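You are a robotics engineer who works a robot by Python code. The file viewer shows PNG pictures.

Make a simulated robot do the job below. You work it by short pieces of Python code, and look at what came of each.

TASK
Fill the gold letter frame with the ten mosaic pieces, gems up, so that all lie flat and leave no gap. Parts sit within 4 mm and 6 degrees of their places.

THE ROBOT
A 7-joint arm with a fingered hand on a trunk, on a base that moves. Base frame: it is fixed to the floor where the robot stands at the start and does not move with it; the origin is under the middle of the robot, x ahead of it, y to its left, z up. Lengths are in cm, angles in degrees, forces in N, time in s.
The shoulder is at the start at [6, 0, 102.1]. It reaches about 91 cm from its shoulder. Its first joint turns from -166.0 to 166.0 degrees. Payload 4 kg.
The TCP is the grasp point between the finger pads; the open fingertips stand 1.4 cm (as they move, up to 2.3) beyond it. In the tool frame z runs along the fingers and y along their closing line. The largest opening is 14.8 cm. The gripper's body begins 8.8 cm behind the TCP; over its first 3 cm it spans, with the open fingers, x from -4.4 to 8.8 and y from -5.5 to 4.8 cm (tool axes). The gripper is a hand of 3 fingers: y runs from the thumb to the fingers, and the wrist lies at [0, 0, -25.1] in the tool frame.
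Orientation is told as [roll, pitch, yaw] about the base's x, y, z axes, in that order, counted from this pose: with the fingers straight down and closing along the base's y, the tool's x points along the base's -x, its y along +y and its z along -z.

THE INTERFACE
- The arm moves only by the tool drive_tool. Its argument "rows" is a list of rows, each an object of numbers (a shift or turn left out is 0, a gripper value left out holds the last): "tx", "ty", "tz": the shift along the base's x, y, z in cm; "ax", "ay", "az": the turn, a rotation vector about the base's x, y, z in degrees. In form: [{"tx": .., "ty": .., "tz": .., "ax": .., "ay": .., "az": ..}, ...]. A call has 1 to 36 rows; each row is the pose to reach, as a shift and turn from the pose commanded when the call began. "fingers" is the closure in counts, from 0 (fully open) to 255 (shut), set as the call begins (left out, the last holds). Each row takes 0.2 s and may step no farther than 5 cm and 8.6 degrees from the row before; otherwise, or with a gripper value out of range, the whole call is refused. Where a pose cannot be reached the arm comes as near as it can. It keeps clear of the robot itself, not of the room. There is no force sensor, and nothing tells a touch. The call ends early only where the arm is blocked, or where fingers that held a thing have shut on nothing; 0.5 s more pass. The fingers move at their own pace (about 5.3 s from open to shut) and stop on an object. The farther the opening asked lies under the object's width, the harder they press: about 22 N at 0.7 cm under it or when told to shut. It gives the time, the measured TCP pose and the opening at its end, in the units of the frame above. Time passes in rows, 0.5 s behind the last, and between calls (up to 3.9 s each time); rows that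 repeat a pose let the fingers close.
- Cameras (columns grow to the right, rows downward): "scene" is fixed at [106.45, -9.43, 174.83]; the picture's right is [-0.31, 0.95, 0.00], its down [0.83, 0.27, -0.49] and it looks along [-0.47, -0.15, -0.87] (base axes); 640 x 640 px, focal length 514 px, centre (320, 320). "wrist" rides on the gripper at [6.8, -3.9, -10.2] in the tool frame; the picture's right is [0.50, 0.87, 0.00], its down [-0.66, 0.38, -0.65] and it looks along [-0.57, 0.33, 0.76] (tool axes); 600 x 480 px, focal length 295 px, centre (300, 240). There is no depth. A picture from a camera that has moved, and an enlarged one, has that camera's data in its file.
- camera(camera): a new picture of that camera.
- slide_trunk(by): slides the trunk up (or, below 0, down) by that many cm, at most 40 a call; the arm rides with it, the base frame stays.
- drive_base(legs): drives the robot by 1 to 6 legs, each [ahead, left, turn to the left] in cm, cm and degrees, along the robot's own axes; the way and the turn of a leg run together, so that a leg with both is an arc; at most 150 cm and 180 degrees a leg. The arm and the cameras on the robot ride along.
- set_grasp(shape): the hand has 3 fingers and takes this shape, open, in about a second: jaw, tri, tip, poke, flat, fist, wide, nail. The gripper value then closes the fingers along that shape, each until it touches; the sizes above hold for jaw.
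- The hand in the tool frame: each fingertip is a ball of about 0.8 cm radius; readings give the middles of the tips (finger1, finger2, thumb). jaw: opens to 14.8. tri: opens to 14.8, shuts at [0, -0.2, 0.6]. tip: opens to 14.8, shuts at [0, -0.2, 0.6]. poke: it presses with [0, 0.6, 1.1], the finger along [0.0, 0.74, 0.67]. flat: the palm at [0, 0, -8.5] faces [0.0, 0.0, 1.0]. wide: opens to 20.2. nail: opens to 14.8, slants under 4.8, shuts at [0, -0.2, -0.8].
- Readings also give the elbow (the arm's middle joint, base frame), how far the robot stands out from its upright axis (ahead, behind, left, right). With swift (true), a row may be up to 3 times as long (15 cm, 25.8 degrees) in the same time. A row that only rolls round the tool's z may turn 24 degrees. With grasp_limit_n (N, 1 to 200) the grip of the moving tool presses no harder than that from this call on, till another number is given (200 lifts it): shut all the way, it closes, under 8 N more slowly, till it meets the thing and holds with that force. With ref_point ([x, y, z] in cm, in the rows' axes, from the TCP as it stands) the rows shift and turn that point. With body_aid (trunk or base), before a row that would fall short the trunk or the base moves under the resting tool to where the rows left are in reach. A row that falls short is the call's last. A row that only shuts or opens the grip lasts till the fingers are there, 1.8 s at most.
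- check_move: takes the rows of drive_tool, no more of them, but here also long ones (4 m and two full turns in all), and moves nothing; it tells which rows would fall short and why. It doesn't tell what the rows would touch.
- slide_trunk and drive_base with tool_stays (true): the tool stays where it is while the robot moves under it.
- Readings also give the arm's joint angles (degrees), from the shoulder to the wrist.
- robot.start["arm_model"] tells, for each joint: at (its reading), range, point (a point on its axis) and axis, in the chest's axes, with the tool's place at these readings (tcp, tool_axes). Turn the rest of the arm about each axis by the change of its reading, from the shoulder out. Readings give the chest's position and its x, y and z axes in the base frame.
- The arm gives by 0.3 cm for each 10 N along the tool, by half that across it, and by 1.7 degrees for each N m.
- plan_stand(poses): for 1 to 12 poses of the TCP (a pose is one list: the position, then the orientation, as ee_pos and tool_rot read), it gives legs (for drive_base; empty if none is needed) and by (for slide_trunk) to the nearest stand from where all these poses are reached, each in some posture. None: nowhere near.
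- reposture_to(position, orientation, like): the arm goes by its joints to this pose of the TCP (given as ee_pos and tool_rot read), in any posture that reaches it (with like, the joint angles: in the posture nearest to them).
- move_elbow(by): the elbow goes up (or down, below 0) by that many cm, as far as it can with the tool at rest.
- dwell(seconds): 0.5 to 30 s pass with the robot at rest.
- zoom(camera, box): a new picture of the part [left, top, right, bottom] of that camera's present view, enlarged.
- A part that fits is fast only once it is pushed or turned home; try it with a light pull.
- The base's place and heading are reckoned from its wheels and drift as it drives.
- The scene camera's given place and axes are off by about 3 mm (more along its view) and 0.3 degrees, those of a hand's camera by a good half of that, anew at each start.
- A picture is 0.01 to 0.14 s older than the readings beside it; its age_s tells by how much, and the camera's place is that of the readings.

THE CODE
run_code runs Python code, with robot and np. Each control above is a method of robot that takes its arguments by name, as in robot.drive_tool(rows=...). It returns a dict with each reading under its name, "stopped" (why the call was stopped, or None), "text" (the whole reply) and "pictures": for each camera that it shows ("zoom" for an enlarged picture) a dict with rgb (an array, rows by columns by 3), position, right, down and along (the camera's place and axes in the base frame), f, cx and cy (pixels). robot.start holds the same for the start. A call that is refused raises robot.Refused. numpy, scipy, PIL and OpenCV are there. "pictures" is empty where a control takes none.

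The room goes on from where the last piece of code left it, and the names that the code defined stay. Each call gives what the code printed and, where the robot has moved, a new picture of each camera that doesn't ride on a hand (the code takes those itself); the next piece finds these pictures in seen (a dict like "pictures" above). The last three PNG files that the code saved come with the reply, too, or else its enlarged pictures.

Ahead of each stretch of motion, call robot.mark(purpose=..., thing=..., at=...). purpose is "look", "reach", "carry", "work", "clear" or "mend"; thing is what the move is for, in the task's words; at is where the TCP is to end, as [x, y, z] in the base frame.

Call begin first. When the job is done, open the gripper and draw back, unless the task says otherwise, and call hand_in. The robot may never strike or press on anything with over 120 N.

Request:
begin()

```text
The code runs in /workdir/runs/start0.
t: 0.0
ee_pos: [17.13, -27.52, 107.12]
tool_rot: [0.0, 0.0, 0.0]
width: 14.75
shape: jaw
fingertips: [[7.05, 4.08, 0.63], [-7.11, 4.05, 0.64], [0.04, -8.14, 0.59]]
joint angles: [-9.0, -26.3, -56.6, 113.7, -21.9, 82.1, -131.5]
elbow: [-6.45, -5.17, 133.01]
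trunk travel left (down, up): [-45.6, 13.4]
robot x, y, heading: [0.01, 0.2, -0.1]
stands out: [26.1, 28.5, 30.5, 36.7]
chest position: [0.06, 0.08, 102.15]
chest axes: [[1.0, 0.0, 0.0001], [0.0, 1.0, 0.0], [-0.0001, 0.0, 1.0]]
at 0 s; pictures: scene
```

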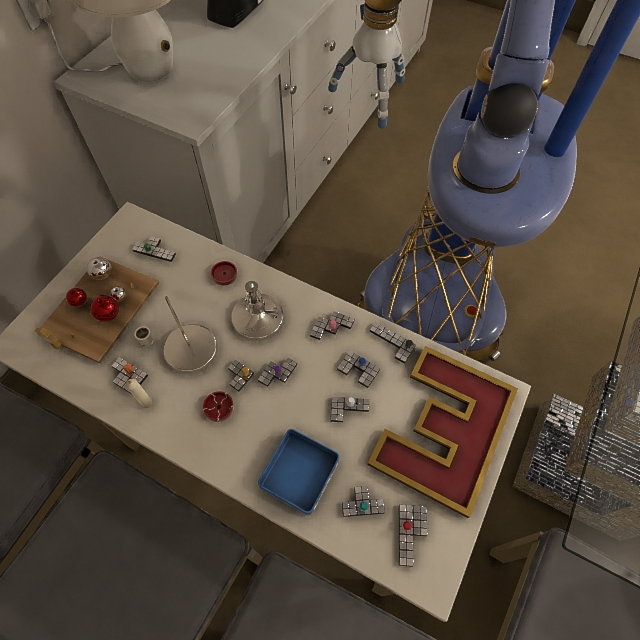

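```python
from PIL import Image
print(robot.start.keys())
print(robot.start['arm_model'])
p=robot.start['pictures']['scene']
print({k:v for k,v in p.items() if k!='rgb'})
Z={}
for n,b in dict(frame=[360,340,540,520],mid=[295,300,425,430],low=[325,465,440,580]).items():
    r=robot.zoom(camera='scene',box=b)
    Z[n]=r['pictures']['zoom']
    print({k:v for k,v in Z[n].items() if k!='rgb'},Z[n]['rgb'].shape)
    Image.fromarray(Z[n]['rgb']).save(n+'.png')
```

```text
dict_keys(['stopped', 'text', 't', 'ee_pos', 'tool_rot', 'width', 'shape', 'fingertips', 'joint angles', 'elbow', 'trunk travel left (down, up)', 'robot x, y, heading', 'stands out', 'chest position', 'chest axes', 'pictures', 'arm_model'])
{'at': [-9.01, -26.29, -56.56, 113.74, -21.91, 82.09, -131.46], 'range': [[-164.0, 164.0], [-84.0, 118.0], [-147.0, 147.0], [2.0, 147.0], [-164.0, 164.0], [-115.0, 115.0], [-172.0, 172.0]], 'point': [[6.01, 0.0, -16.17], [6.01, 0.0, 0.02], [1.59, -0.7, 9.07], [-6.46, -5.06, 31.09], [0.67, -13.18, 33.02], [17.0, -27.6, 29.99], [17.0, -27.6, 22.99]], 'axis': [[-0.0001, 0.0, -1.0], [-0.1566, 0.9877, 0.0], [-0.4374, -0.0694, 0.8966], [0.6527, 0.6614, 0.3696], [0.7424, -0.6557, -0.1377], [0.662, 0.7495, 0.0], [0.0, 0.0, -1.0]], 'slides': [False, False, False, False, False, False, False], 'tcp': [17.0, -27.6, 4.92], 'tool_axes': [[-1.0, -0.0002, 0.0], [-0.0002, 1.0, 0.0], [0.0, 0.0, -1.0]]}
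{'position': array([106.45,  -9.43, 174.83]), 'right': array([-0.3118,  0.9501,  0.    ]), 'down': array([ 0.8286,  0.2719, -0.4894]), 'along': array([-0.465 , -0.1526, -0.8721]), 'f': 514.0, 'cx': 320.0, 'cy': 320.0, 'age_s': 0.103}
{'position': array([106.45,  -9.43, 174.83]), 'right': array([-0.3118,  0.9501,  0.    ]), 'down': array([ 0.8286,  0.2719, -0.4894]), 'along': array([-0.465 , -0.1526, -0.8721]), 'f': 1827.4, 'cx': -142.2, 'cy': -71.1, 'age_s': 0.103} (640, 640, 3)
{'position': array([106.45,  -9.43, 174.83]), 'right': array([-0.3118,  0.9501,  0.    ]), 'down': array([ 0.8286,  0.2719, -0.4894]), 'along': array([-0.465 , -0.1526, -0.8721]), 'f': 2530.3, 'cx': 123.1, 'cy': 98.5, 'age_s': 0.103} (640, 640, 3)
{'position': array([106.45,  -9.43, 174.83]), 'right': array([-0.3118,  0.9501,  0.    ]), 'down': array([ 0.8286,  0.2719, -0.4894]), 'along': array([-0.465 , -0.1526, -0.8721]), 'f': 2860.4, 'cx': -27.8, 'cy': -807.0, 'age_s': 0.103} (640, 640, 3)
at 0 s; pictures: frame.png, mid.png, low.png
```

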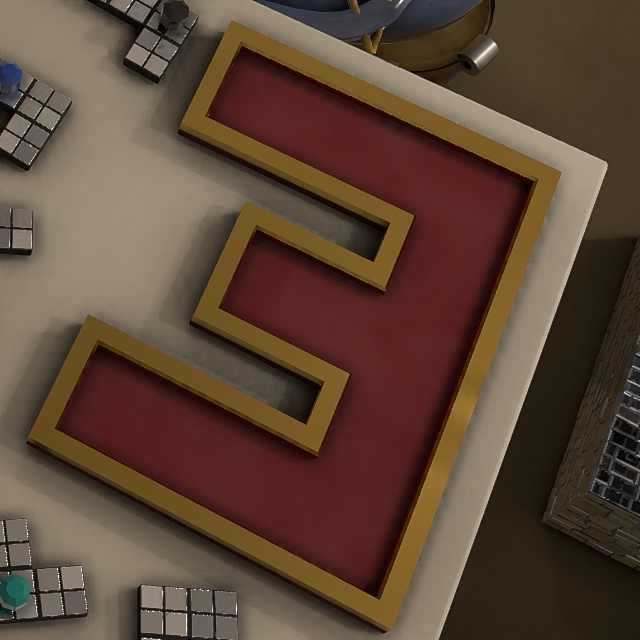

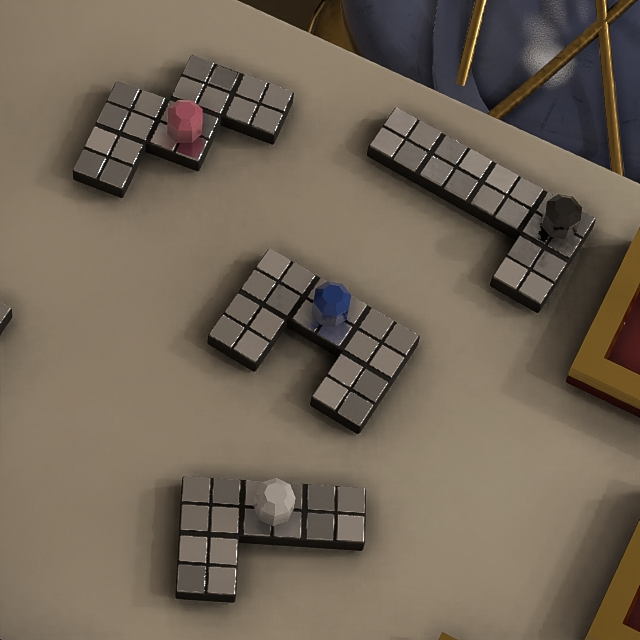

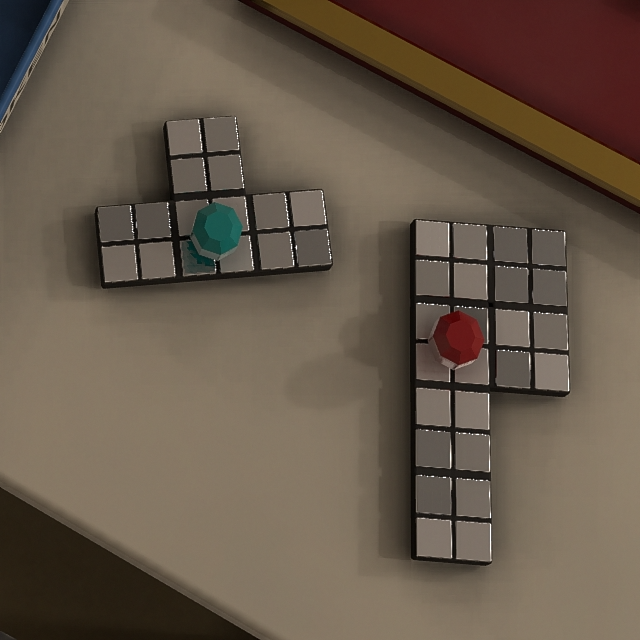

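```python
for n,b in dict(yp=[210,325,310,425],green=[110,205,200,295],orange=[85,330,175,420]).items():
    r=robot.zoom(camera='scene',box=b)
    Z[n]=r['pictures']['zoom']
    Image.fromarray(Z[n]['rgb']).save(n+'.png')
```

```text
at 0 s; pictures: yp.png, green.png, orange.png
```

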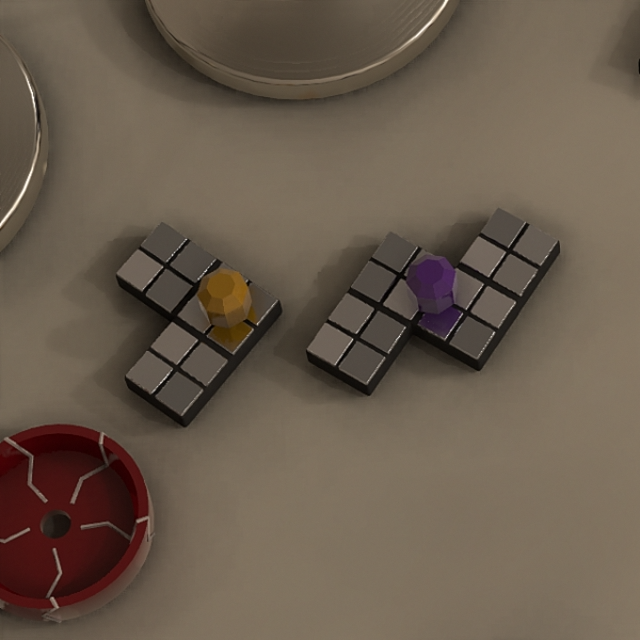

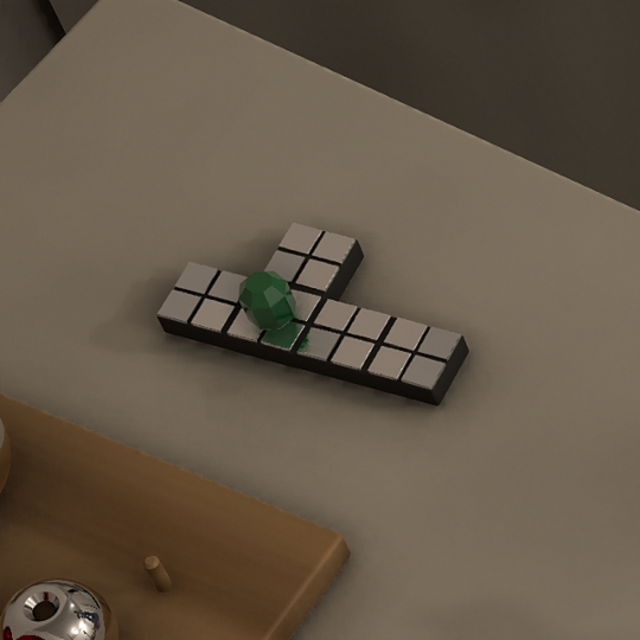

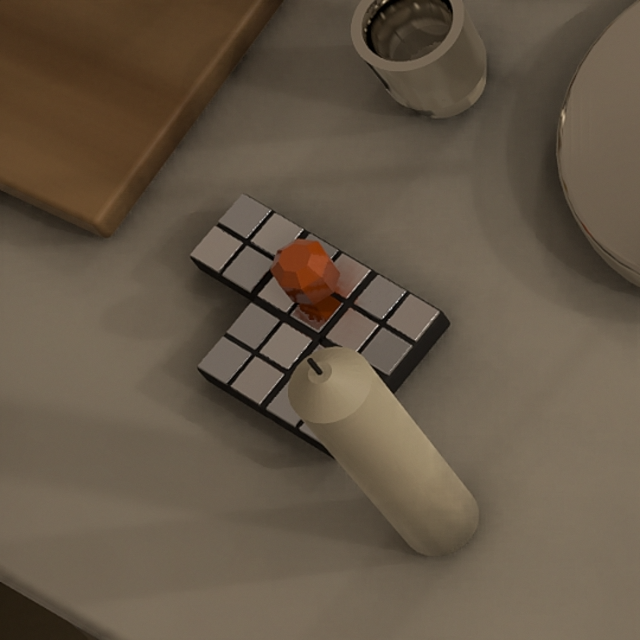

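```python
r=robot.camera(camera='wrist')
W0=r['pictures']['wrist']
print({k:v for k,v in W0.items() if k!='rgb'})
Image.fromarray(W0['rgb']).resize((1200,960),Image.LANCZOS).save('w0.png')
S0=robot.start['pictures']['scene']
Image.fromarray(S0['rgb']).resize((1280,1280),Image.LANCZOS).save('s0.png')
print(r['text'])
```

```text
{'position': array([ 10.2 , -31.58, 117.06]), 'right': array([-4.999e-01,  8.660e-01, -3.000e-04]), 'down': array([0.6544, 0.3779, 0.6549]), 'along': array([ 0.5673,  0.3272, -0.7558]), 'f': 295.2, 'cx': 300.0, 'cy': 240.0, 'age_s': 0.031}
taken
at 0 s; pictures: w0.png, s0.png
```

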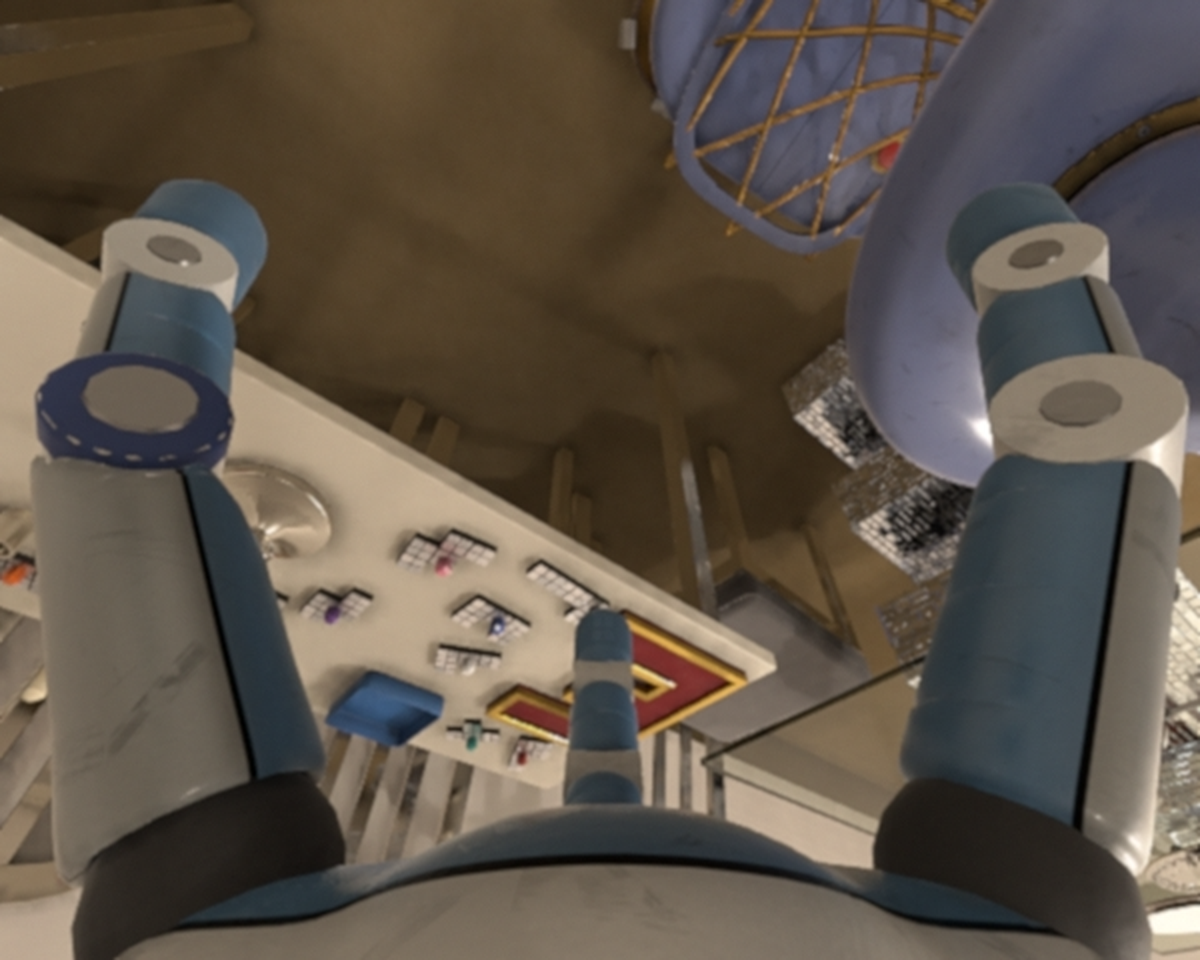

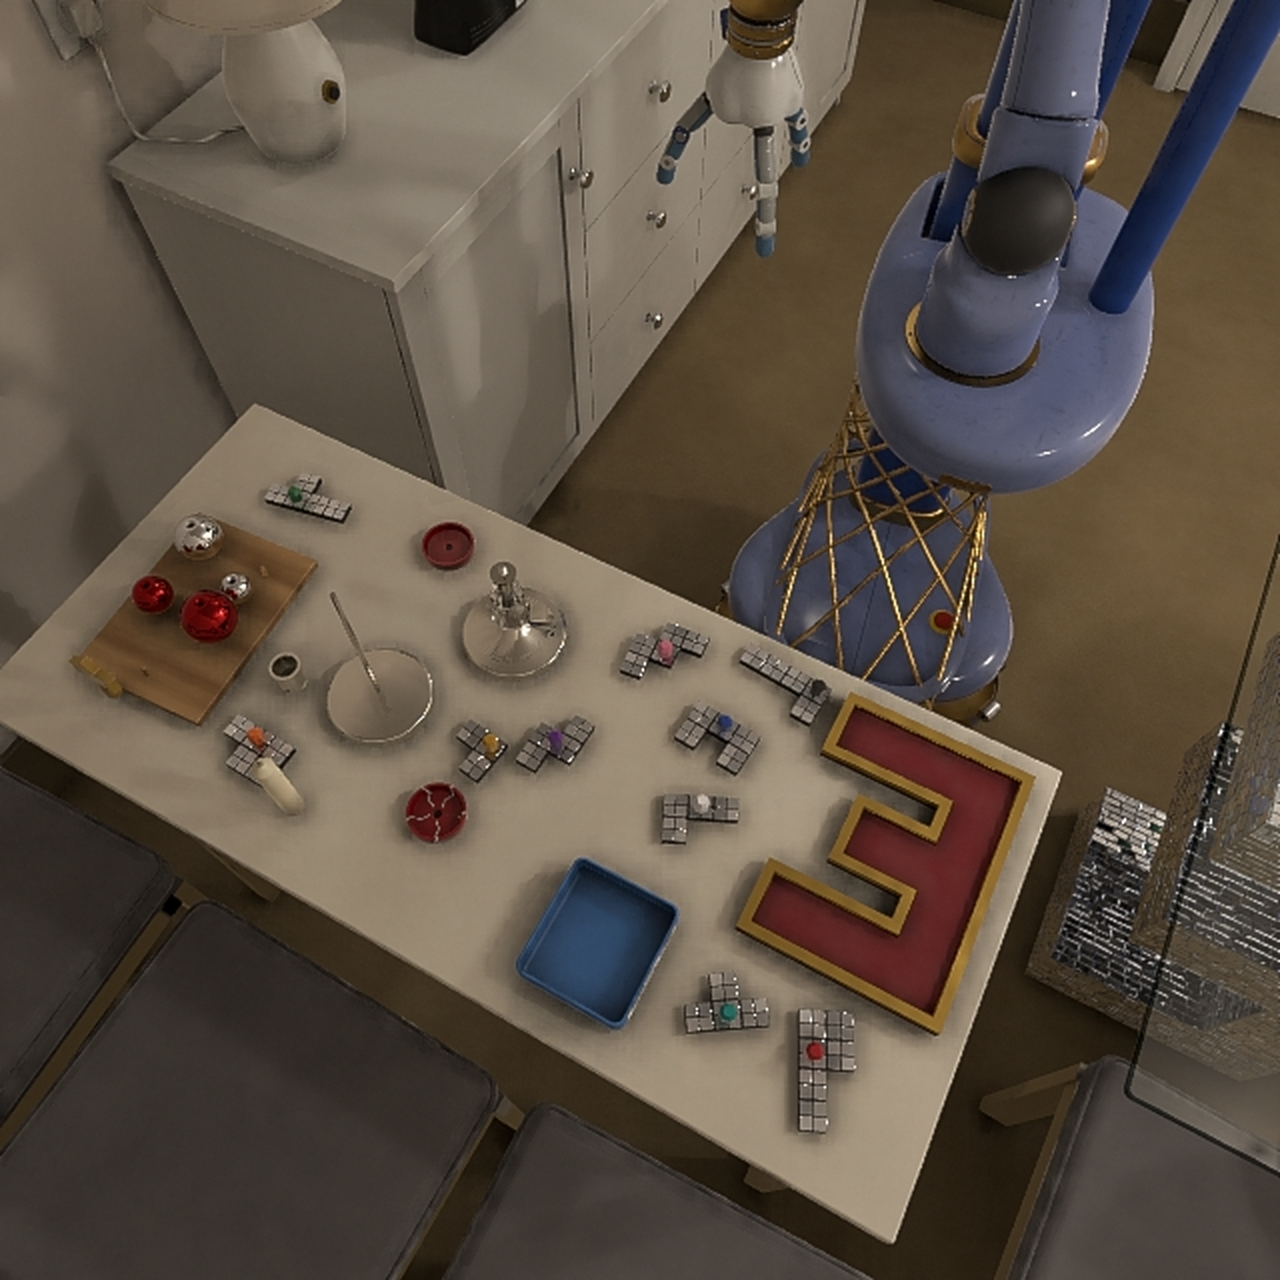

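```python
def ray(p,u,v):
    d=p['along']+p['right']*(u-p['cx'])/p['f']+p['down']*(v-p['cy'])/p['f']
    return np.array(p['position'],float),d/np.linalg.norm(d)
def onz(p,u,v,z):
    o,d=ray(p,u,v); return o+d*(z-o[2])/d[2]
def proj(p,X):
    X=np.asarray(X,float)-p['position']; w=X@p['along']
    return np.stack([p['cx']+p['f']*(X@p['right'])/w,p['cy']+p['f']*(X@p['down'])/w],-1)
def tri(*obs):
    A=np.zeros((3,3));b=np.zeros(3);rs=[]
    for p,u,v in obs:
        o,d=ray(p,u,v);M=np.eye(3)-np.outer(d,d);A+=M;b+=M@o;rs.append((o,M))
    X=np.linalg.solve(A,b)
    return X,[round(float(np.linalg.norm(M@(X-o))),2) for o,M in rs]
for n,b in dict(w1=[190,250,290,350],w2=[300,280,400,380]).items():
    r=robot.zoom(camera='wrist',box=b)
    Z[n]=r['pictures']['zoom']
    print({k:v for k,v in Z[n].items() if k!='rgb'},Z[n]['rgb'].shape)
    Image.fromarray(Z[n]['rgb']).save(n+'.png')
r=robot.zoom(camera='scene',box=[300,0,440,140]);Z['hand']=r['pictures']['zoom'];Image.fromarray(Z['hand']['rgb']).save('hand.png')
```

```text
{'position': array([ 10.2 , -31.58, 117.06]), 'right': array([-4.999e-01,  8.660e-01, -3.000e-04]), 'down': array([0.6544, 0.3779, 0.6549]), 'along': array([ 0.5673,  0.3272, -0.7558]), 'f': 1417.2, 'cx': 588.0, 'cy': -48.0, 'age_s': 0.031} (480, 600, 3)
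{'position': array([ 10.2 , -31.58, 117.06]), 'right': array([-4.999e-01,  8.660e-01, -3.000e-04]), 'down': array([0.6544, 0.3779, 0.6549]), 'along': array([ 0.5673,  0.3272, -0.7558]), 'f': 1417.2, 'cx': 60.0, 'cy': -192.0, 'age_s': 0.031} (480, 600, 3)
at 0 s; pictures: w1.png, w2.png, hand.png
```

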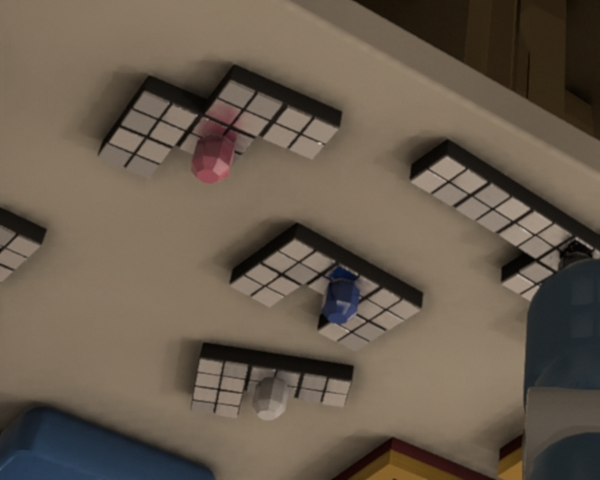

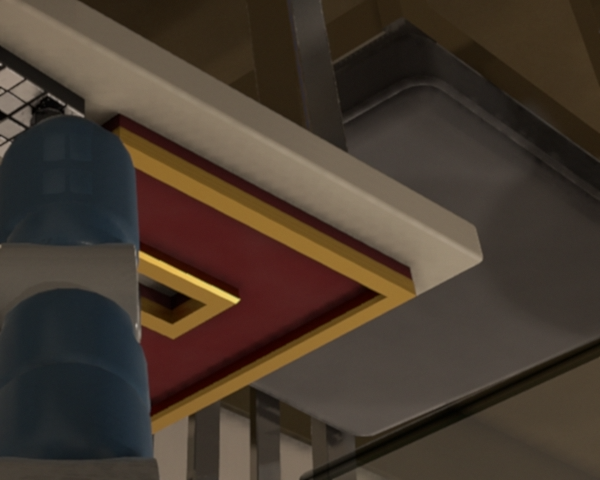

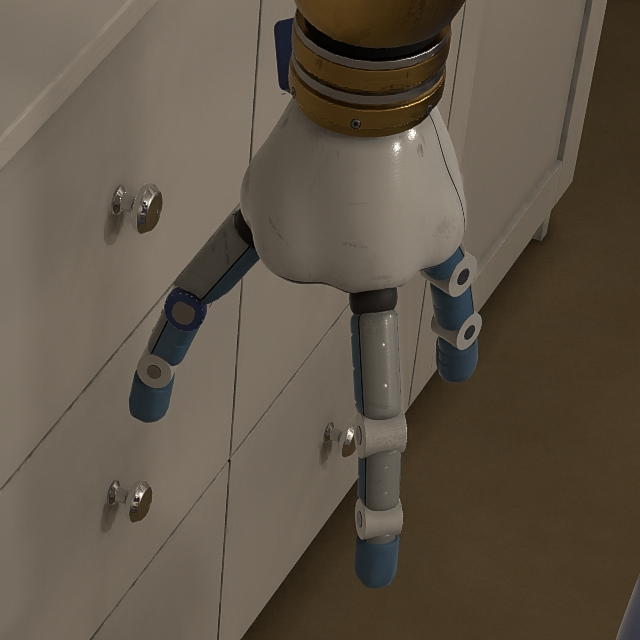

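```python
np.set_printoptions(precision=2,suppress=True,linewidth=150)
prs=[((193,54),(230,79)),((294,85),(339,127)),((275,133),(313,159)),((116,80),(145,90)),((73,174),(99,154)),((122,188),(147,178)),
((271,248),(296,237)),((420,336),(421,307)),((358,424),(354,350)),((311,397),(319,330)),((208,333),(231,285)),((254,360),(269,306)),
((182,476),(200,358)),((366,487),(351,381)),((364,541),(344,407)),((177,593),(191,410)),((235,596),(237,417)),
((397,106),(446,154)),((367,146),(411,181)),
((184,113),(210,168)),((331,294),(338,312)),((274,495),(268,408))]
for a,b in prs: print(a,tri((Z['mid'],*a),(Z['w1'],*b)))
print('frame',tri((Z['frame'],561,172),(Z['w2'],415,294)))
print('frame',tri((Z['frame'],232,21),(Z['w2'],118,139)))
print('frame in',tri((Z['frame'],533,179),(Z['w2'],385,294)))
print('table',tri((Z['frame'],605,162),(Z['w2'],481,260)))
```

```text
(193, 54) (array([ 51.92, -23.88,  78.44]), [0.19, 0.19])
(294, 85) (array([ 52.13, -19.17,  78.65]), [0.21, 0.21])
(275, 133) (array([ 54.62, -19.28,  78.52]), [0.22, 0.22])
(116, 80) (array([ 54.23, -26.62,  78.43]), [0.26, 0.26])
(73, 174) (array([ 59.12, -26.99,  78.22]), [0.24, 0.24])
(122, 188) (array([ 59.24, -24.78,  78.49]), [0.19, 0.19])
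(271, 248) (array([ 59.92, -17.88,  78.41]), [0.23, 0.23])
(420, 336) (array([ 61.86, -10.88,  78.39]), [0.2, 0.2])
(358, 424) (array([ 66.47, -12.23,  78.49]), [0.24, 0.24])
(311, 397) (array([ 65.89, -14.34,  78.42]), [0.29, 0.29])
(208, 333) (array([ 64.53, -19.18,  78.5 ]), [0.28, 0.28])
(254, 360) (array([ 65.11, -17.06,  78.53]), [0.24, 0.24])
(182, 476) (array([ 70.84, -18.35,  78.46]), [0.26, 0.26])
(366, 487) (array([ 68.99, -11.24,  78.48]), [0.2, 0.2])
(364, 541) (array([ 71.21, -10.67,  78.54]), [0.24, 0.24])
(177, 593) (array([ 75.54, -17.11,  78.4 ]), [0.22, 0.22])
(235, 596) (array([ 74.95, -14.9 ,  78.43]), [0.23, 0.23])
(397, 106) (array([ 51.63, -14.64,  78.47]), [0.2, 0.2])
(367, 146) (array([ 53.92, -15.25,  78.47]), [0.31, 0.31])
(184, 113) (array([ 55.64, -23.1 ,  79.88]), [0.25, 0.25])
(331, 294) (array([ 61.92, -14.79,  79.99]), [0.22, 0.22])
(274, 495) (array([ 70.99, -14.54,  79.89]), [0.23, 0.23])
frame (array([57.8 , 16.24, 79.1 ]), [0.24, 0.24])
frame (array([54.34, -3.33, 79.04]), [0.17, 0.17])
frame in (array([58.62, 14.9 , 79.04]), [0.32, 0.32])
table (array([55.55, 19.01, 77.51]), [0.29, 0.29])
at 0 s; pictures: none, as the robot has not moved
```

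```python
import cv2
def ortho(p,x0,x1,y0,y1,z,s):
    # picture: up = +x, left = +y (as seen from above, robot at the bottom)
    xs=x1-(np.arange(int(round((x1-x0)*s)))+.5)/s; ys=y1-(np.arange(int(round((y1-y0)*s)))+.5)/s
    X,Y=np.meshgrid(xs,ys,indexing='ij')
    uv=proj(p,np.stack([X,Y,np.full_like(X,z)],-1)).astype(np.float32)-0.5
    im=cv2.remap(p['rgb'],uv[...,0],uv[...,1],cv2.INTER_CUBIC)
    h,w=p['rgb'].shape[:2]
    m=(uv[...,0]>1)&(uv[...,0]<w-2)&(uv[...,1]>1)&(uv[...,1]<h-2)
    return im,m
tiles=[]
for v in range(190,630,100):
    for u in range(0,540,100):
        c=onz(S0,u+53,v+53,78)
        if 25<c[0]<115:
            tiles.append(robot.zoom(camera='scene',box=[u,min(v,533),u+107,min(v,533)+107])['pictures']['zoom'])
print(len(tiles))
def mosaic(tiles,x0,x1,y0,y1,z,s,grid=5):
    out=None
    for p in tiles:
        im,m=ortho(p,x0,x1,y0,y1,z,s)
        if out is None: out=np.zeros_like(im)
        out[m]=im[m]
    out=np.clip(out*1.4,0,255).astype(np.uint8)
    if grid:
        for x in np.arange(np.ceil(x0/grid)*grid,x1,grid):
            r=int((x1-x)*s);cv2.line(out,(0,r),(8,r),(0,255,0),1);cv2.putText(out,'%g'%x,(10,r+4),0,0.4,(0,255,0),1)
            for y in np.arange(np.ceil(y0/grid)*grid,y1,grid):
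                cv2.circle(out,(int((y1-y)*s),r),1,(0,255,0),-1)
        for y in np.arange(np.ceil(y0/grid)*grid,y1,grid):
            c=int((y1-y)*s);cv2.line(out,(c,0),(c,8),(0,255,0),1);cv2.putText(out,'%g'%y,(c-10,20),0,0.4,(0,255,0),1)
    return out
Image.fromarray(mosaic(tiles,35,105,-95,25,78.45,12)).save('top.png')
```

```text
27
at 0 s; pictures: top.png
```

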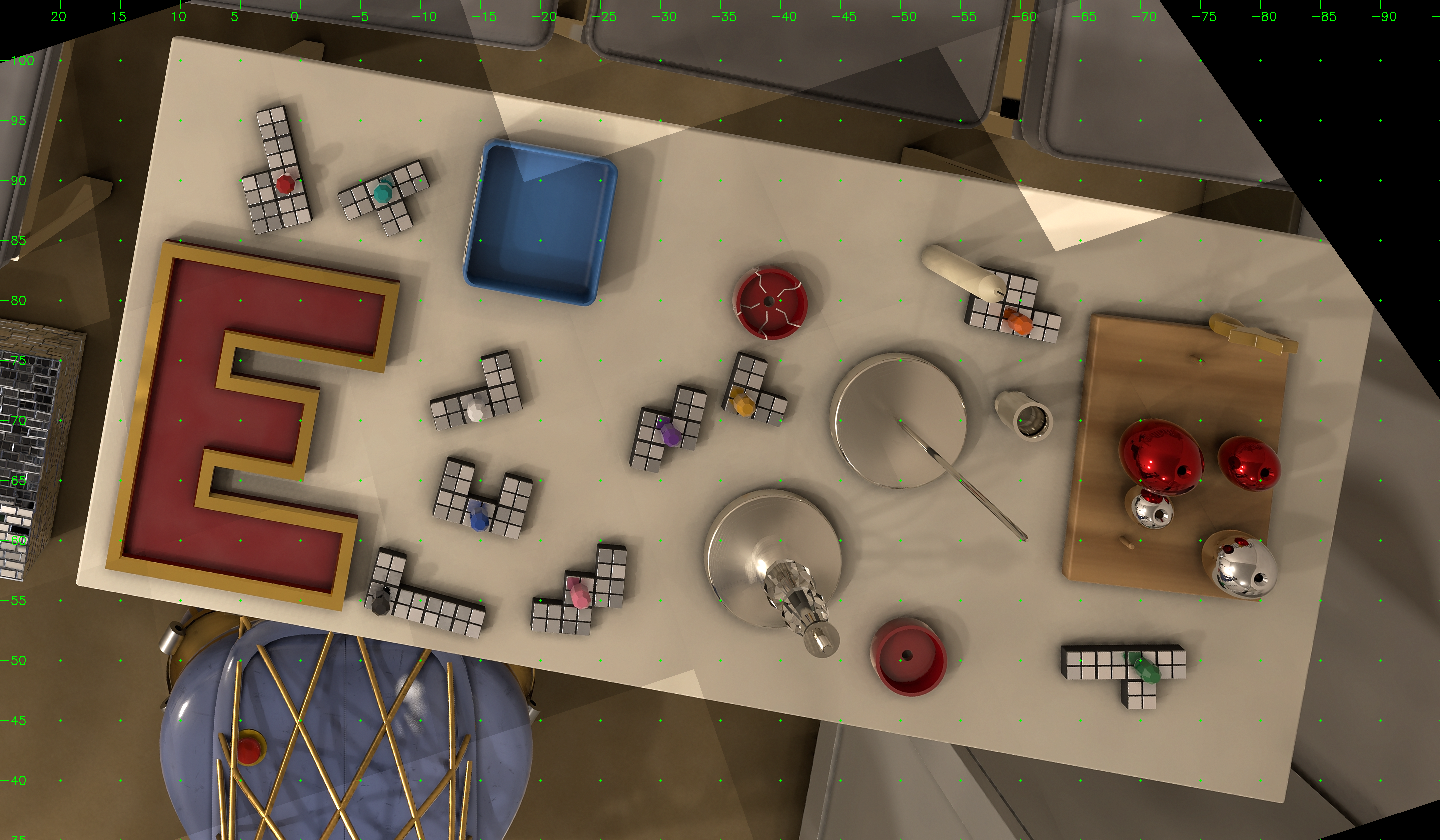

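```python
approx=dict(red=(90,1.3),teal=(89.3,-6.9),white=(71.4,-14.5),blue=(62.5,-14.8),black=(55.7,-6.8),pink=(56.3,-23),purple=(69.5,-30.5),yellow=(71.8,-36.6),orange=(78.5,-59.3),green=(50,-69.5))
def zoom_at(cam,X,half,base=None):
    if base is None: base=S0 if cam=='scene' else robot.camera(camera='wrist')['pictures']['wrist']
    u,v=proj(base,X); h,w=base['rgb'].shape[:2]
    hu=half*w/h
    u=min(max(u,hu),w-hu);v=min(max(v,half),h-half)
    return robot.zoom(camera=cam,box=[int(round(u-hu)),int(round(v-half)),int(round(u+hu)),int(round(v+half))])['pictures']['zoom']
PZ={n:zoom_at('scene',[*c,78.45],53) for n,c in approx.items()}
ims=[mosaic([PZ[n]],c[0]-8,c[0]+8,c[1]-9,c[1]+7,78.45,24,grid=2) for n,c in approx.items()]
Image.fromarray(np.vstack([np.hstack(ims[:3]),np.hstack(ims[3:6])])).save('a.png')
Image.fromarray(np.vstack([np.hstack(ims[6:8]),np.hstack(ims[8:10])])).save('b.png')
Image.fromarray(mosaic([Z['frame']],52,87,-11,19,79.05,32,grid=2)).save('c.png')
```

```text
at 0 s; pictures: a.png, b.png, c.png
```

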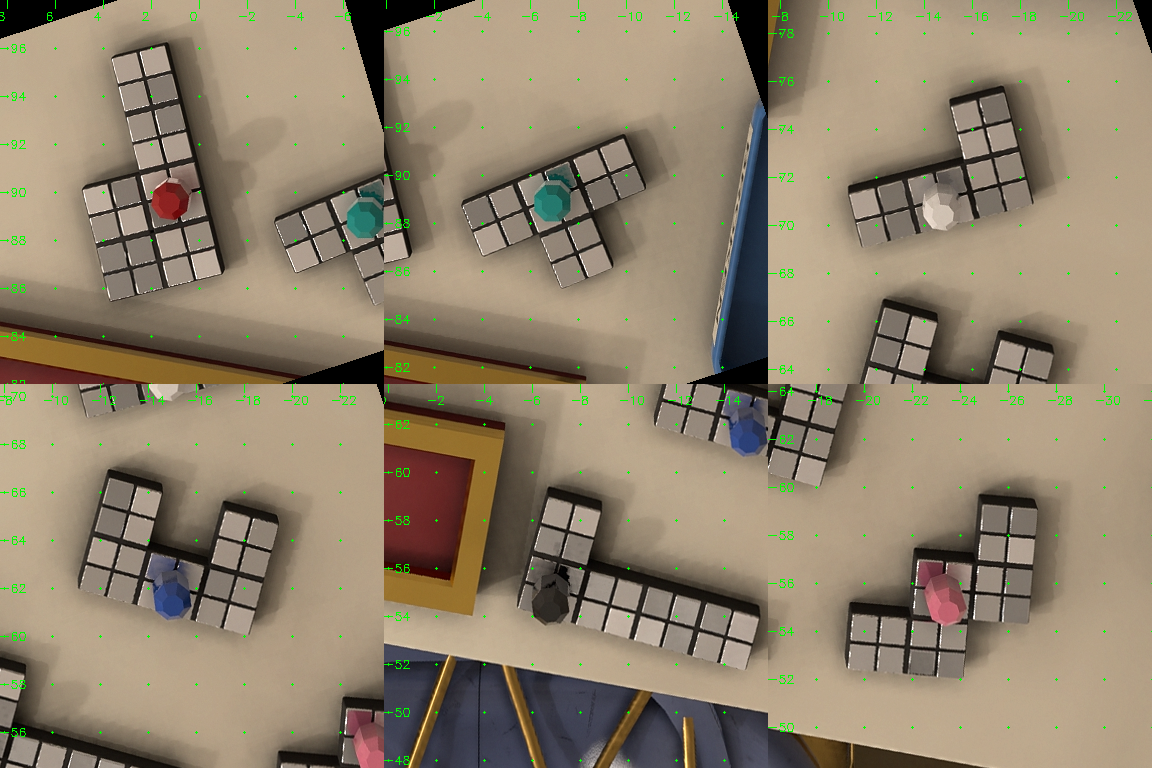

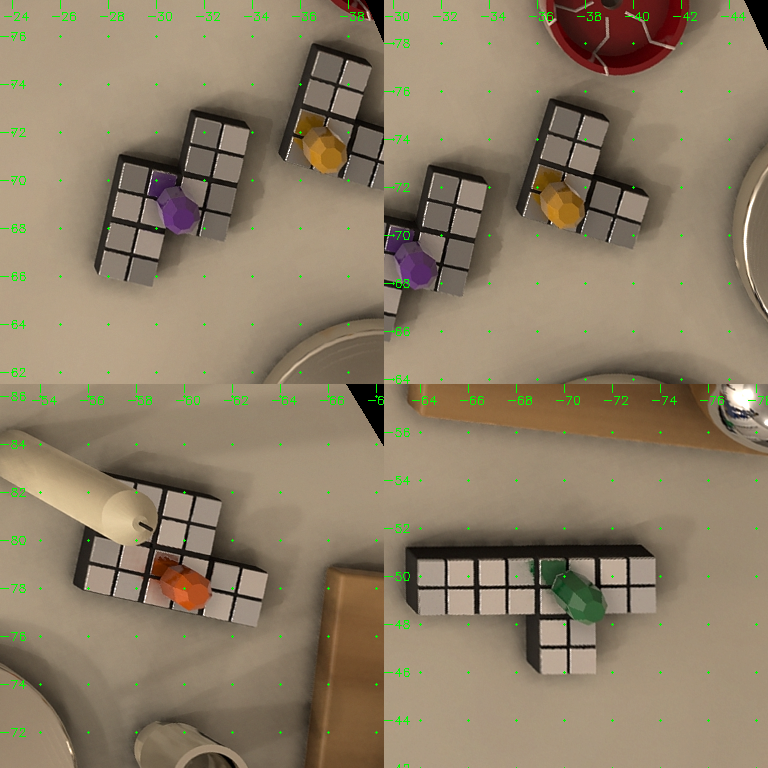

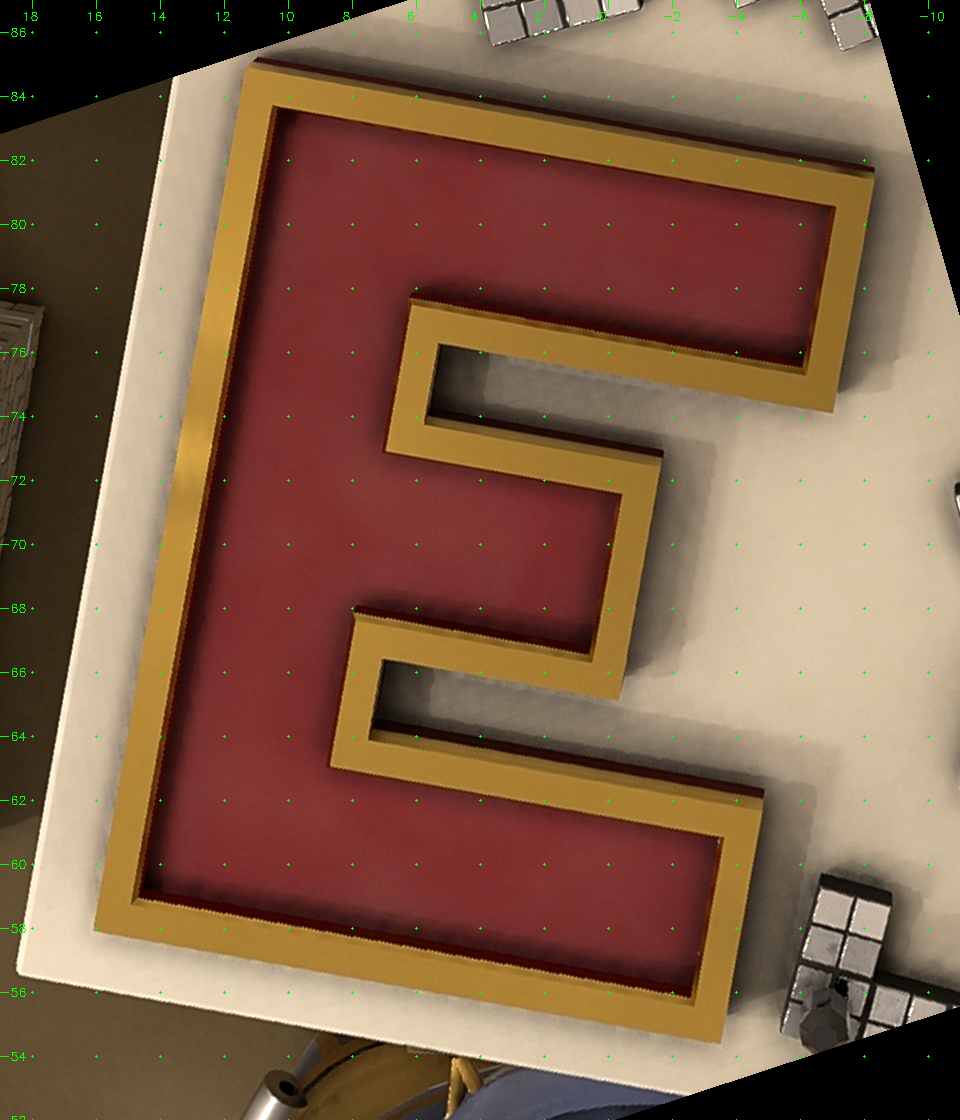

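```python
cells=dict(red=[(0,0),(0,1),(0,2),(0,-1),(-1,0),(-1,-1)],teal=[(0,0),(-1,0),(1,0),(0,-1)],white=[(0,0),(-1,0),(1,0),(1,1)],
blue=[(0,0),(-1,0),(1,0),(-1,1),(1,1)],black=[(0,0),(0,1),(1,0),(2,0),(3,0)],pink=[(0,0),(1,0),(1,1),(0,-1),(-1,-1)],
purple=[(-.5,0),(-.5,-1),(.5,0),(.5,1)],yellow=[(0,0),(0,1),(1,0)],orange=[(0,0),(-1,0),(1,0),(0,1),(-1,1)],green=[(0,0),(-1,0),(-2,0),(1,0),(0,-1)])
th0=dict(red=13,teal=22,white=14,blue=-15,black=-15,pink=-3,purple=-11,yellow=-15,orange=-11,green=0)
E={(i,j) for j in range(10) for i in range([7,7,2,2,5,5,2,2,7,7][j])}
def rot90(c,k):
    x,y=c
    for _ in range(k): x,y=-y,x
    return (x,y)
pl={}
for n,cs in cells.items():
    for k in range(4):
        rc=[rot90(c,k) for c in cs]
        for e in E:
            g=(e[0]-rc[0][0],e[1]-rc[0][1])
            s=frozenset((int(round(g[0]+c[0])),int(round(g[1]+c[1]))) for c in rc)
            if s<=E: pl.setdefault(min(s,key=lambda c:(c[1],c[0])),[]).append((n,k,g,s))
sols=[]
def rec(free,used):
    if not free: sols.append(dict(used));return
    c=min(free,key=lambda c:(c[1],c[0]))
    for n,k,g,s in pl.get(c,[]):
        if n not in used and s<=free:
            used[n]=(k,g,s);rec(free-s,used);del used[n]
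rec(frozenset(E),{})
print(len(sols))
for s in sols:
    m={c:n for n,(k,g,cs) in s.items() for c in cs}
    gs=np.array([g for k,g,cs in s.values()]);d=np.linalg.norm(gs[:,None]-gs[None],axis=-1)+np.eye(10)*99
    print({n:(k,g) for n,(k,g,cs) in s.items()},np.sort(d.min(1)))
    for j in range(9,-1,-1): print(' '.join(m.get((i,j),'   ')[:3] for i in range(7)))
```

```text
2
{'white': (3, (0, 1)), 'pink': (3, (2, 1)), 'purple': (1, (4, 0.5)), 'yellow': (2, (6, 1)), 'black': (3, (0, 6)), 'teal': (1, (1, 4)), 'orange': (2, (3, 5)), 'blue': (3, (0, 8)), 'green': (2, (2, 8)), 'red': (1, (5, 9))} [2.   2.   2.   2.   2.   2.06 2.06 2.24 2.24 3.16]
blu blu gre red red red red
blu gre gre gre gre red red
blu blu                    
bla bla                    
bla tea ora ora ora        
bla tea tea ora ora        
bla tea                    
whi pin                    
whi pin pin pur pur yel yel
whi whi pin pin pur pur yel
{'white': (3, (0, 1)), 'pink': (3, (2, 1)), 'purple': (3, (4, 0.5)), 'yellow': (2, (6, 1)), 'black': (3, (0, 6)), 'teal': (1, (1, 4)), 'orange': (2, (3, 5)), 'blue': (3, (0, 8)), 'green': (2, (2, 8)), 'red': (1, (5, 9))} [2.   2.   2.   2.   2.   2.06 2.06 2.24 2.24 3.16]
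blu blu gre red red red red
blu gre gre gre gre red red
blu blu                    
bla bla                    
bla tea ora ora ora        
bla tea tea ora ora        
bla tea                    
whi pin                    
whi pin pin pur pur yel yel
whi whi pin pin pur pur yel
at 0 s; pictures: none, as the robot has not moved
```

```python
zr=robot.zoom(camera='scene',box=[340,60,640,360])['pictures']['zoom']
a=mosaic([zr],-30,35,-32,32,82,10);b=mosaic([S0],-40,110,-100,50,0,640/150,grid=10)
Image.fromarray(np.hstack([a[:640],b[:640]])).save('a.png')
Image.fromarray(zr['rgb']).save('b.png')
print('leg foot',onz(W0,331,177,0), onz(W0,122,12,0))
print('dresser bottom',onz(S0,265,262,0),onz(S0,420,52,0))
print('edge',onz(S0,531,385,77.5),onz(S0,127,202,77.5))
poses=[[90,1.3,80,0,0,0],[78.5,-59.5,80,0,0,0],[49.6,-70,80,0,0,0],[79.5,9.8,80,0,0,0],[56,-23,80,0,0,0],[55.7,-6.8,80,0,0,0]]
print(robot.plan_stand(poses=poses)['text'])
```

```text
leg foot [59.23 12.53  0.  ] [ 43.91 -76.76   0.  ]
dresser bottom [ -5.94 -70.41   0.  ] [-164.95  -40.47    0.  ]
edge [55.57 18.89 77.5 ] [ 37.51 -82.68  77.5 ]
legs: [[37.5, -22.5, 0.0], [0.0, 0.0, -15.0]]
by: -20.0
at 0 s; pictures: scene, a.png, b.png
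```

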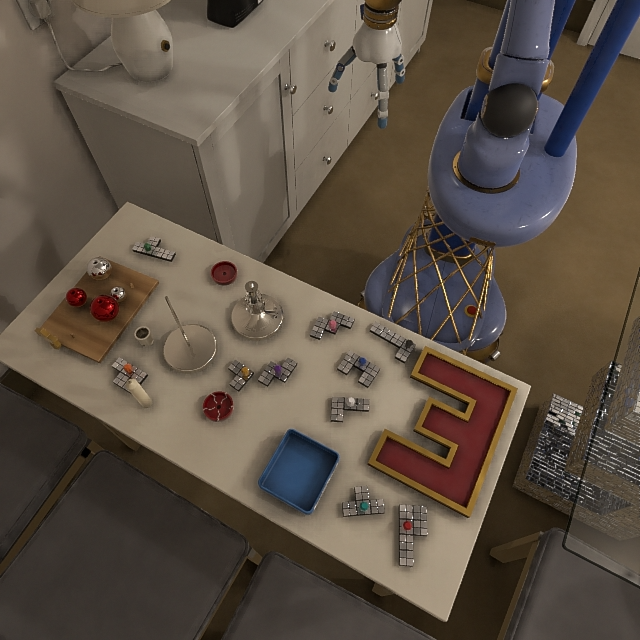

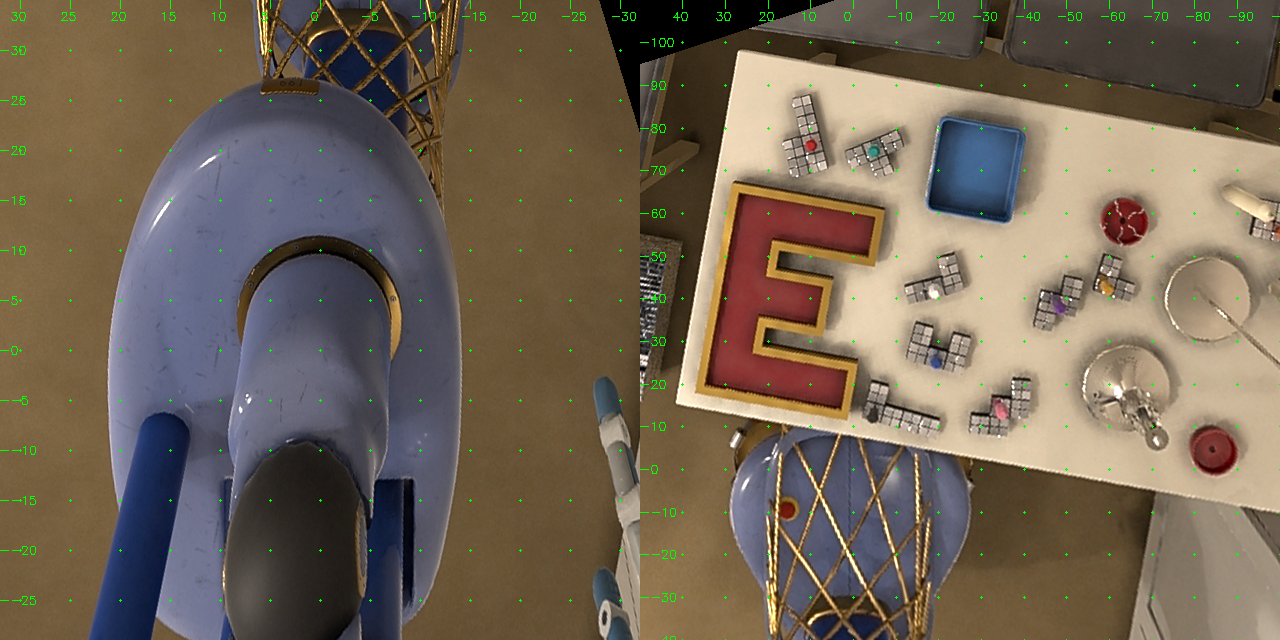

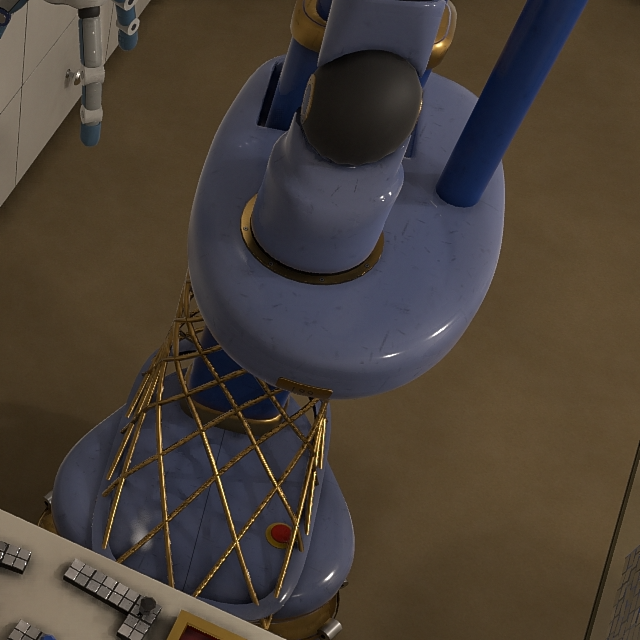

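```python
from scipy.optimize import minimize,least_squares
from scipy.ndimage import map_coordinates,gaussian_filter
from scipy.spatial.transform import Rotation as Rot
PITCH=2.5
def uv_axes(th):
    t=np.radians(th); v=np.array([np.cos(t),np.sin(t)]); u=np.array([np.sin(t),-np.cos(t)]); return u,v
def loc2w(pose,L,z):
    u,v=uv_axes(pose[2]);L=np.asarray(L,float)
    xy=np.array(pose[:2])+L[...,:1]*u+L[...,1:2]*v
    return np.concatenate([xy,np.full(xy.shape[:-1]+(1,),z)],-1)
def local_ortho(p,pose,z,a0,a1,b0,b1,s):
    A,B=np.meshgrid(a0+(np.arange(int((a1-a0)*s))+.5)/s,b1-(np.arange(int((b1-b0)*s))+.5)/s)
    uv=proj(p,loc2w(pose,np.stack([A,B],-1),z)).astype(np.float32)-.5
    return cv2.remap(p['rgb'],uv[...,0],uv[...,1],cv2.INTER_CUBIC)
im=local_ortho(PZ['red'],(89.9,1.05,13.5),78.45,-4.5,2,-4.5,7,80)
Image.fromarray(np.clip(im*1.5,0,255).astype(np.uint8)).save('a.png')
```

```text
at 0 s; pictures: a.png
```

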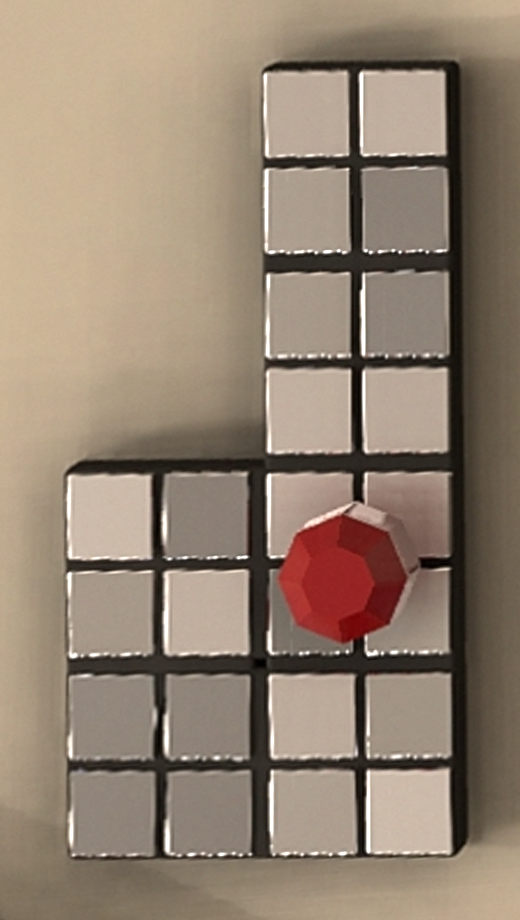

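```python
def gap_samples(n,gem_r=0.0):
    cs=cells[n];S=set(cs);P=[];N=[];Wd=[]
    ts=np.array([-.95,-.78,-.6,-.42,-.25,.25,.42,.6,.78,.95])
    for c in cs:
        c0=np.array(c)*PITCH
        for t in ts:
            P.append(c0+[t,0]);N.append([0,1]);Wd.append(.22)
            P.append(c0+[0,t]);N.append([1,0]);Wd.append(.22)
            if (c[0]+1,c[1]) in S: P.append(c0+[PITCH/2,t]);N.append([1,0]);Wd.append(.28)
            if (c[0],c[1]+1) in S: P.append(c0+[t,PITCH/2]);N.append([0,1]);Wd.append(.28)
    P=np.array(P);N=np.array(N,float);Wd=np.array(Wd)
    k=np.linalg.norm(P,axis=1)>max(gem_r,0.9)
    return P[k],N[k],Wd[k]
def gray(p,sig=0.0):
    g=p['rgb'].astype(float).mean(2)
    return gaussian_filter(g,sig) if sig>0 else g
def samp(g,uv): return map_coordinates(g,[uv[...,1]-.5,uv[...,0]-.5],order=1,mode='constant',cval=np.nan)
def piece_score(p,g,n,pose,z,S):
    P,N,Wd=S
    c=samp(g,proj(p,loc2w(pose,P,z)));a=samp(g,proj(p,loc2w(pose,P+N*Wd[:,None]*1.3,z)));b=samp(g,proj(p,loc2w(pose,P-N*Wd[:,None]*1.3,z)))
    return np.nansum(np.clip((np.minimum(a,b)-c)/(np.minimum(a,b)+15),-.1,1))/len(P)
def coarse_piece(p,n,pose,z,rng=0.6,rth=4):
    S=gap_samples(n);sc=p['f']/np.linalg.norm(np.r_[pose[:2],z]-p['position'])
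    g=gray(p,max(.5,sc*0.07));best=(-1,None)
    for dx in np.arange(-rng,rng+.01,.12):
        for dy in np.arange(-rng,rng+.01,.12):
            for dt in np.arange(-rth,rth+.1,2):
                q=(pose[0]+dx,pose[1]+dy,pose[2]+dt);s=piece_score(p,g,n,q,z,S)
                if s>best[0]: best=(s,q)
    q=np.array(best[1])
    r=minimize(lambda q:-piece_score(p,g,n,q,z,S),q,method='Nelder-Mead',options=dict(initial_simplex=np.vstack([q,q+np.diag([.06,.06,1])]),xatol=1e-3,fatol=1e-5))
    return r.x,-r.fun
init=dict(red=(89.85,1.05),teal=(89.2,-6.95),white=(71.1,-14.55),blue=(62.2,-14.8),black=(55.3,-6.75),pink=(56.1,-23.15),purple=(69.2,-30.6),yellow=(71.6,-36.6),orange=(78.3,-59.4),green=(49.6,-70.15))
ZT=78.45
PS={}
def draw_piece(im,p,n,pose,z,col=(0,255,0),k=1):
    for c in cells[n]:
        for sx in(-.6,.6):
            for sy in(-.6,.6):
                L=np.array(c)*PITCH+[sx,sy]+np.array([[-1,-1],[1,-1],[1,1],[-1,1]])*.54
                cv2.polylines(im,[np.round((proj(p,loc2w(pose,L,z))*k-.5)*16).astype(np.int32)],True,col,1,cv2.LINE_AA,4)
ims=[]
for n in cells:
    PS[n],s=coarse_piece(PZ[n],n,(*init[n],th0[n]),ZT,0.36,4);print(n,PS[n],round(s,2))
    im=PZ[n]['rgb'].copy();draw_piece(im,PZ[n],n,PS[n],ZT);ims.append(im[130:510,130:510])
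Image.fromarray(np.vstack([np.hstack(ims[:5]),np.hstack(ims[5:])])).save('a.png')
# frame corners from the top view c.png
pix=[(132,903),(696,1000),(725,838),(331,767),(355,614),(592,659),(622,494),(385,451),(412,303),(806,375),(836,207),(272,106)]
Ein=np.array([(0,0),(7,0),(7,2),(2,2),(2,4),(5,4),(5,6),(2,6),(2,8),(7,8),(7,10),(0,10)],float)
Esg=np.array([(-1,-1),(1,-1),(1,1),(1,1),(1,-1),(1,-1),(1,1),(1,1),(1,-1),(1,-1),(1,1),(-1,1)],float)
Wc=np.array([(87-r/32,19-c/32) for c,r in pix])
r=least_squares(lambda q:(loc2w(q[:3],Ein*q[3]+Esg*q[4],0)[:,:2]-Wc).ravel(),[59,14.7,-10,2.5,.15]);print(r.x.round(3).tolist(),np.abs(r.fun).max())
pixo=[(95,931),(722,1043),(764,800),(370,738),(385,659),(618,700),(662,458),(425,423),(440,344),(833,413),(874,175),(246,67)]
Wo=np.array([(87-r/32,19-c/32) for c,r in pixo])
r=least_squares(lambda q:(loc2w(q[:3],Ein*q[3]+Esg*q[4],0)[:,:2]-Wo).ravel(),[59,14.7,-10,2.5,1.15]);print(r.x.round(3).tolist(),np.abs(r.fun).max())
```

```text
red [89.85  1.07 13.95] 0.45
teal [89.06 -6.94 22.49] 0.44
white [ 71.07 -14.7   14.35] 0.41
blue [ 62.07 -14.91 -15.25] 0.43
black [ 55.13  -6.78 -15.27] 0.43
pink [ 55.72 -23.26  -4.95] 0.38
purple [ 69.05 -30.75 -12.79] 0.38
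yellow [ 71.55 -36.81 -17.1 ] 0.36
orange [ 78.26 -59.64 -12.3 ] 0.33
green [ 49.55 -70.13   0.56] 0.42
[58.883, 14.664, -10.047, 2.501, 0.143] 0.11648026710687986
[58.933, 14.615, -9.868, 2.49, 1.267] 0.13681241812248857
at 0 s; pictures: a.png
```

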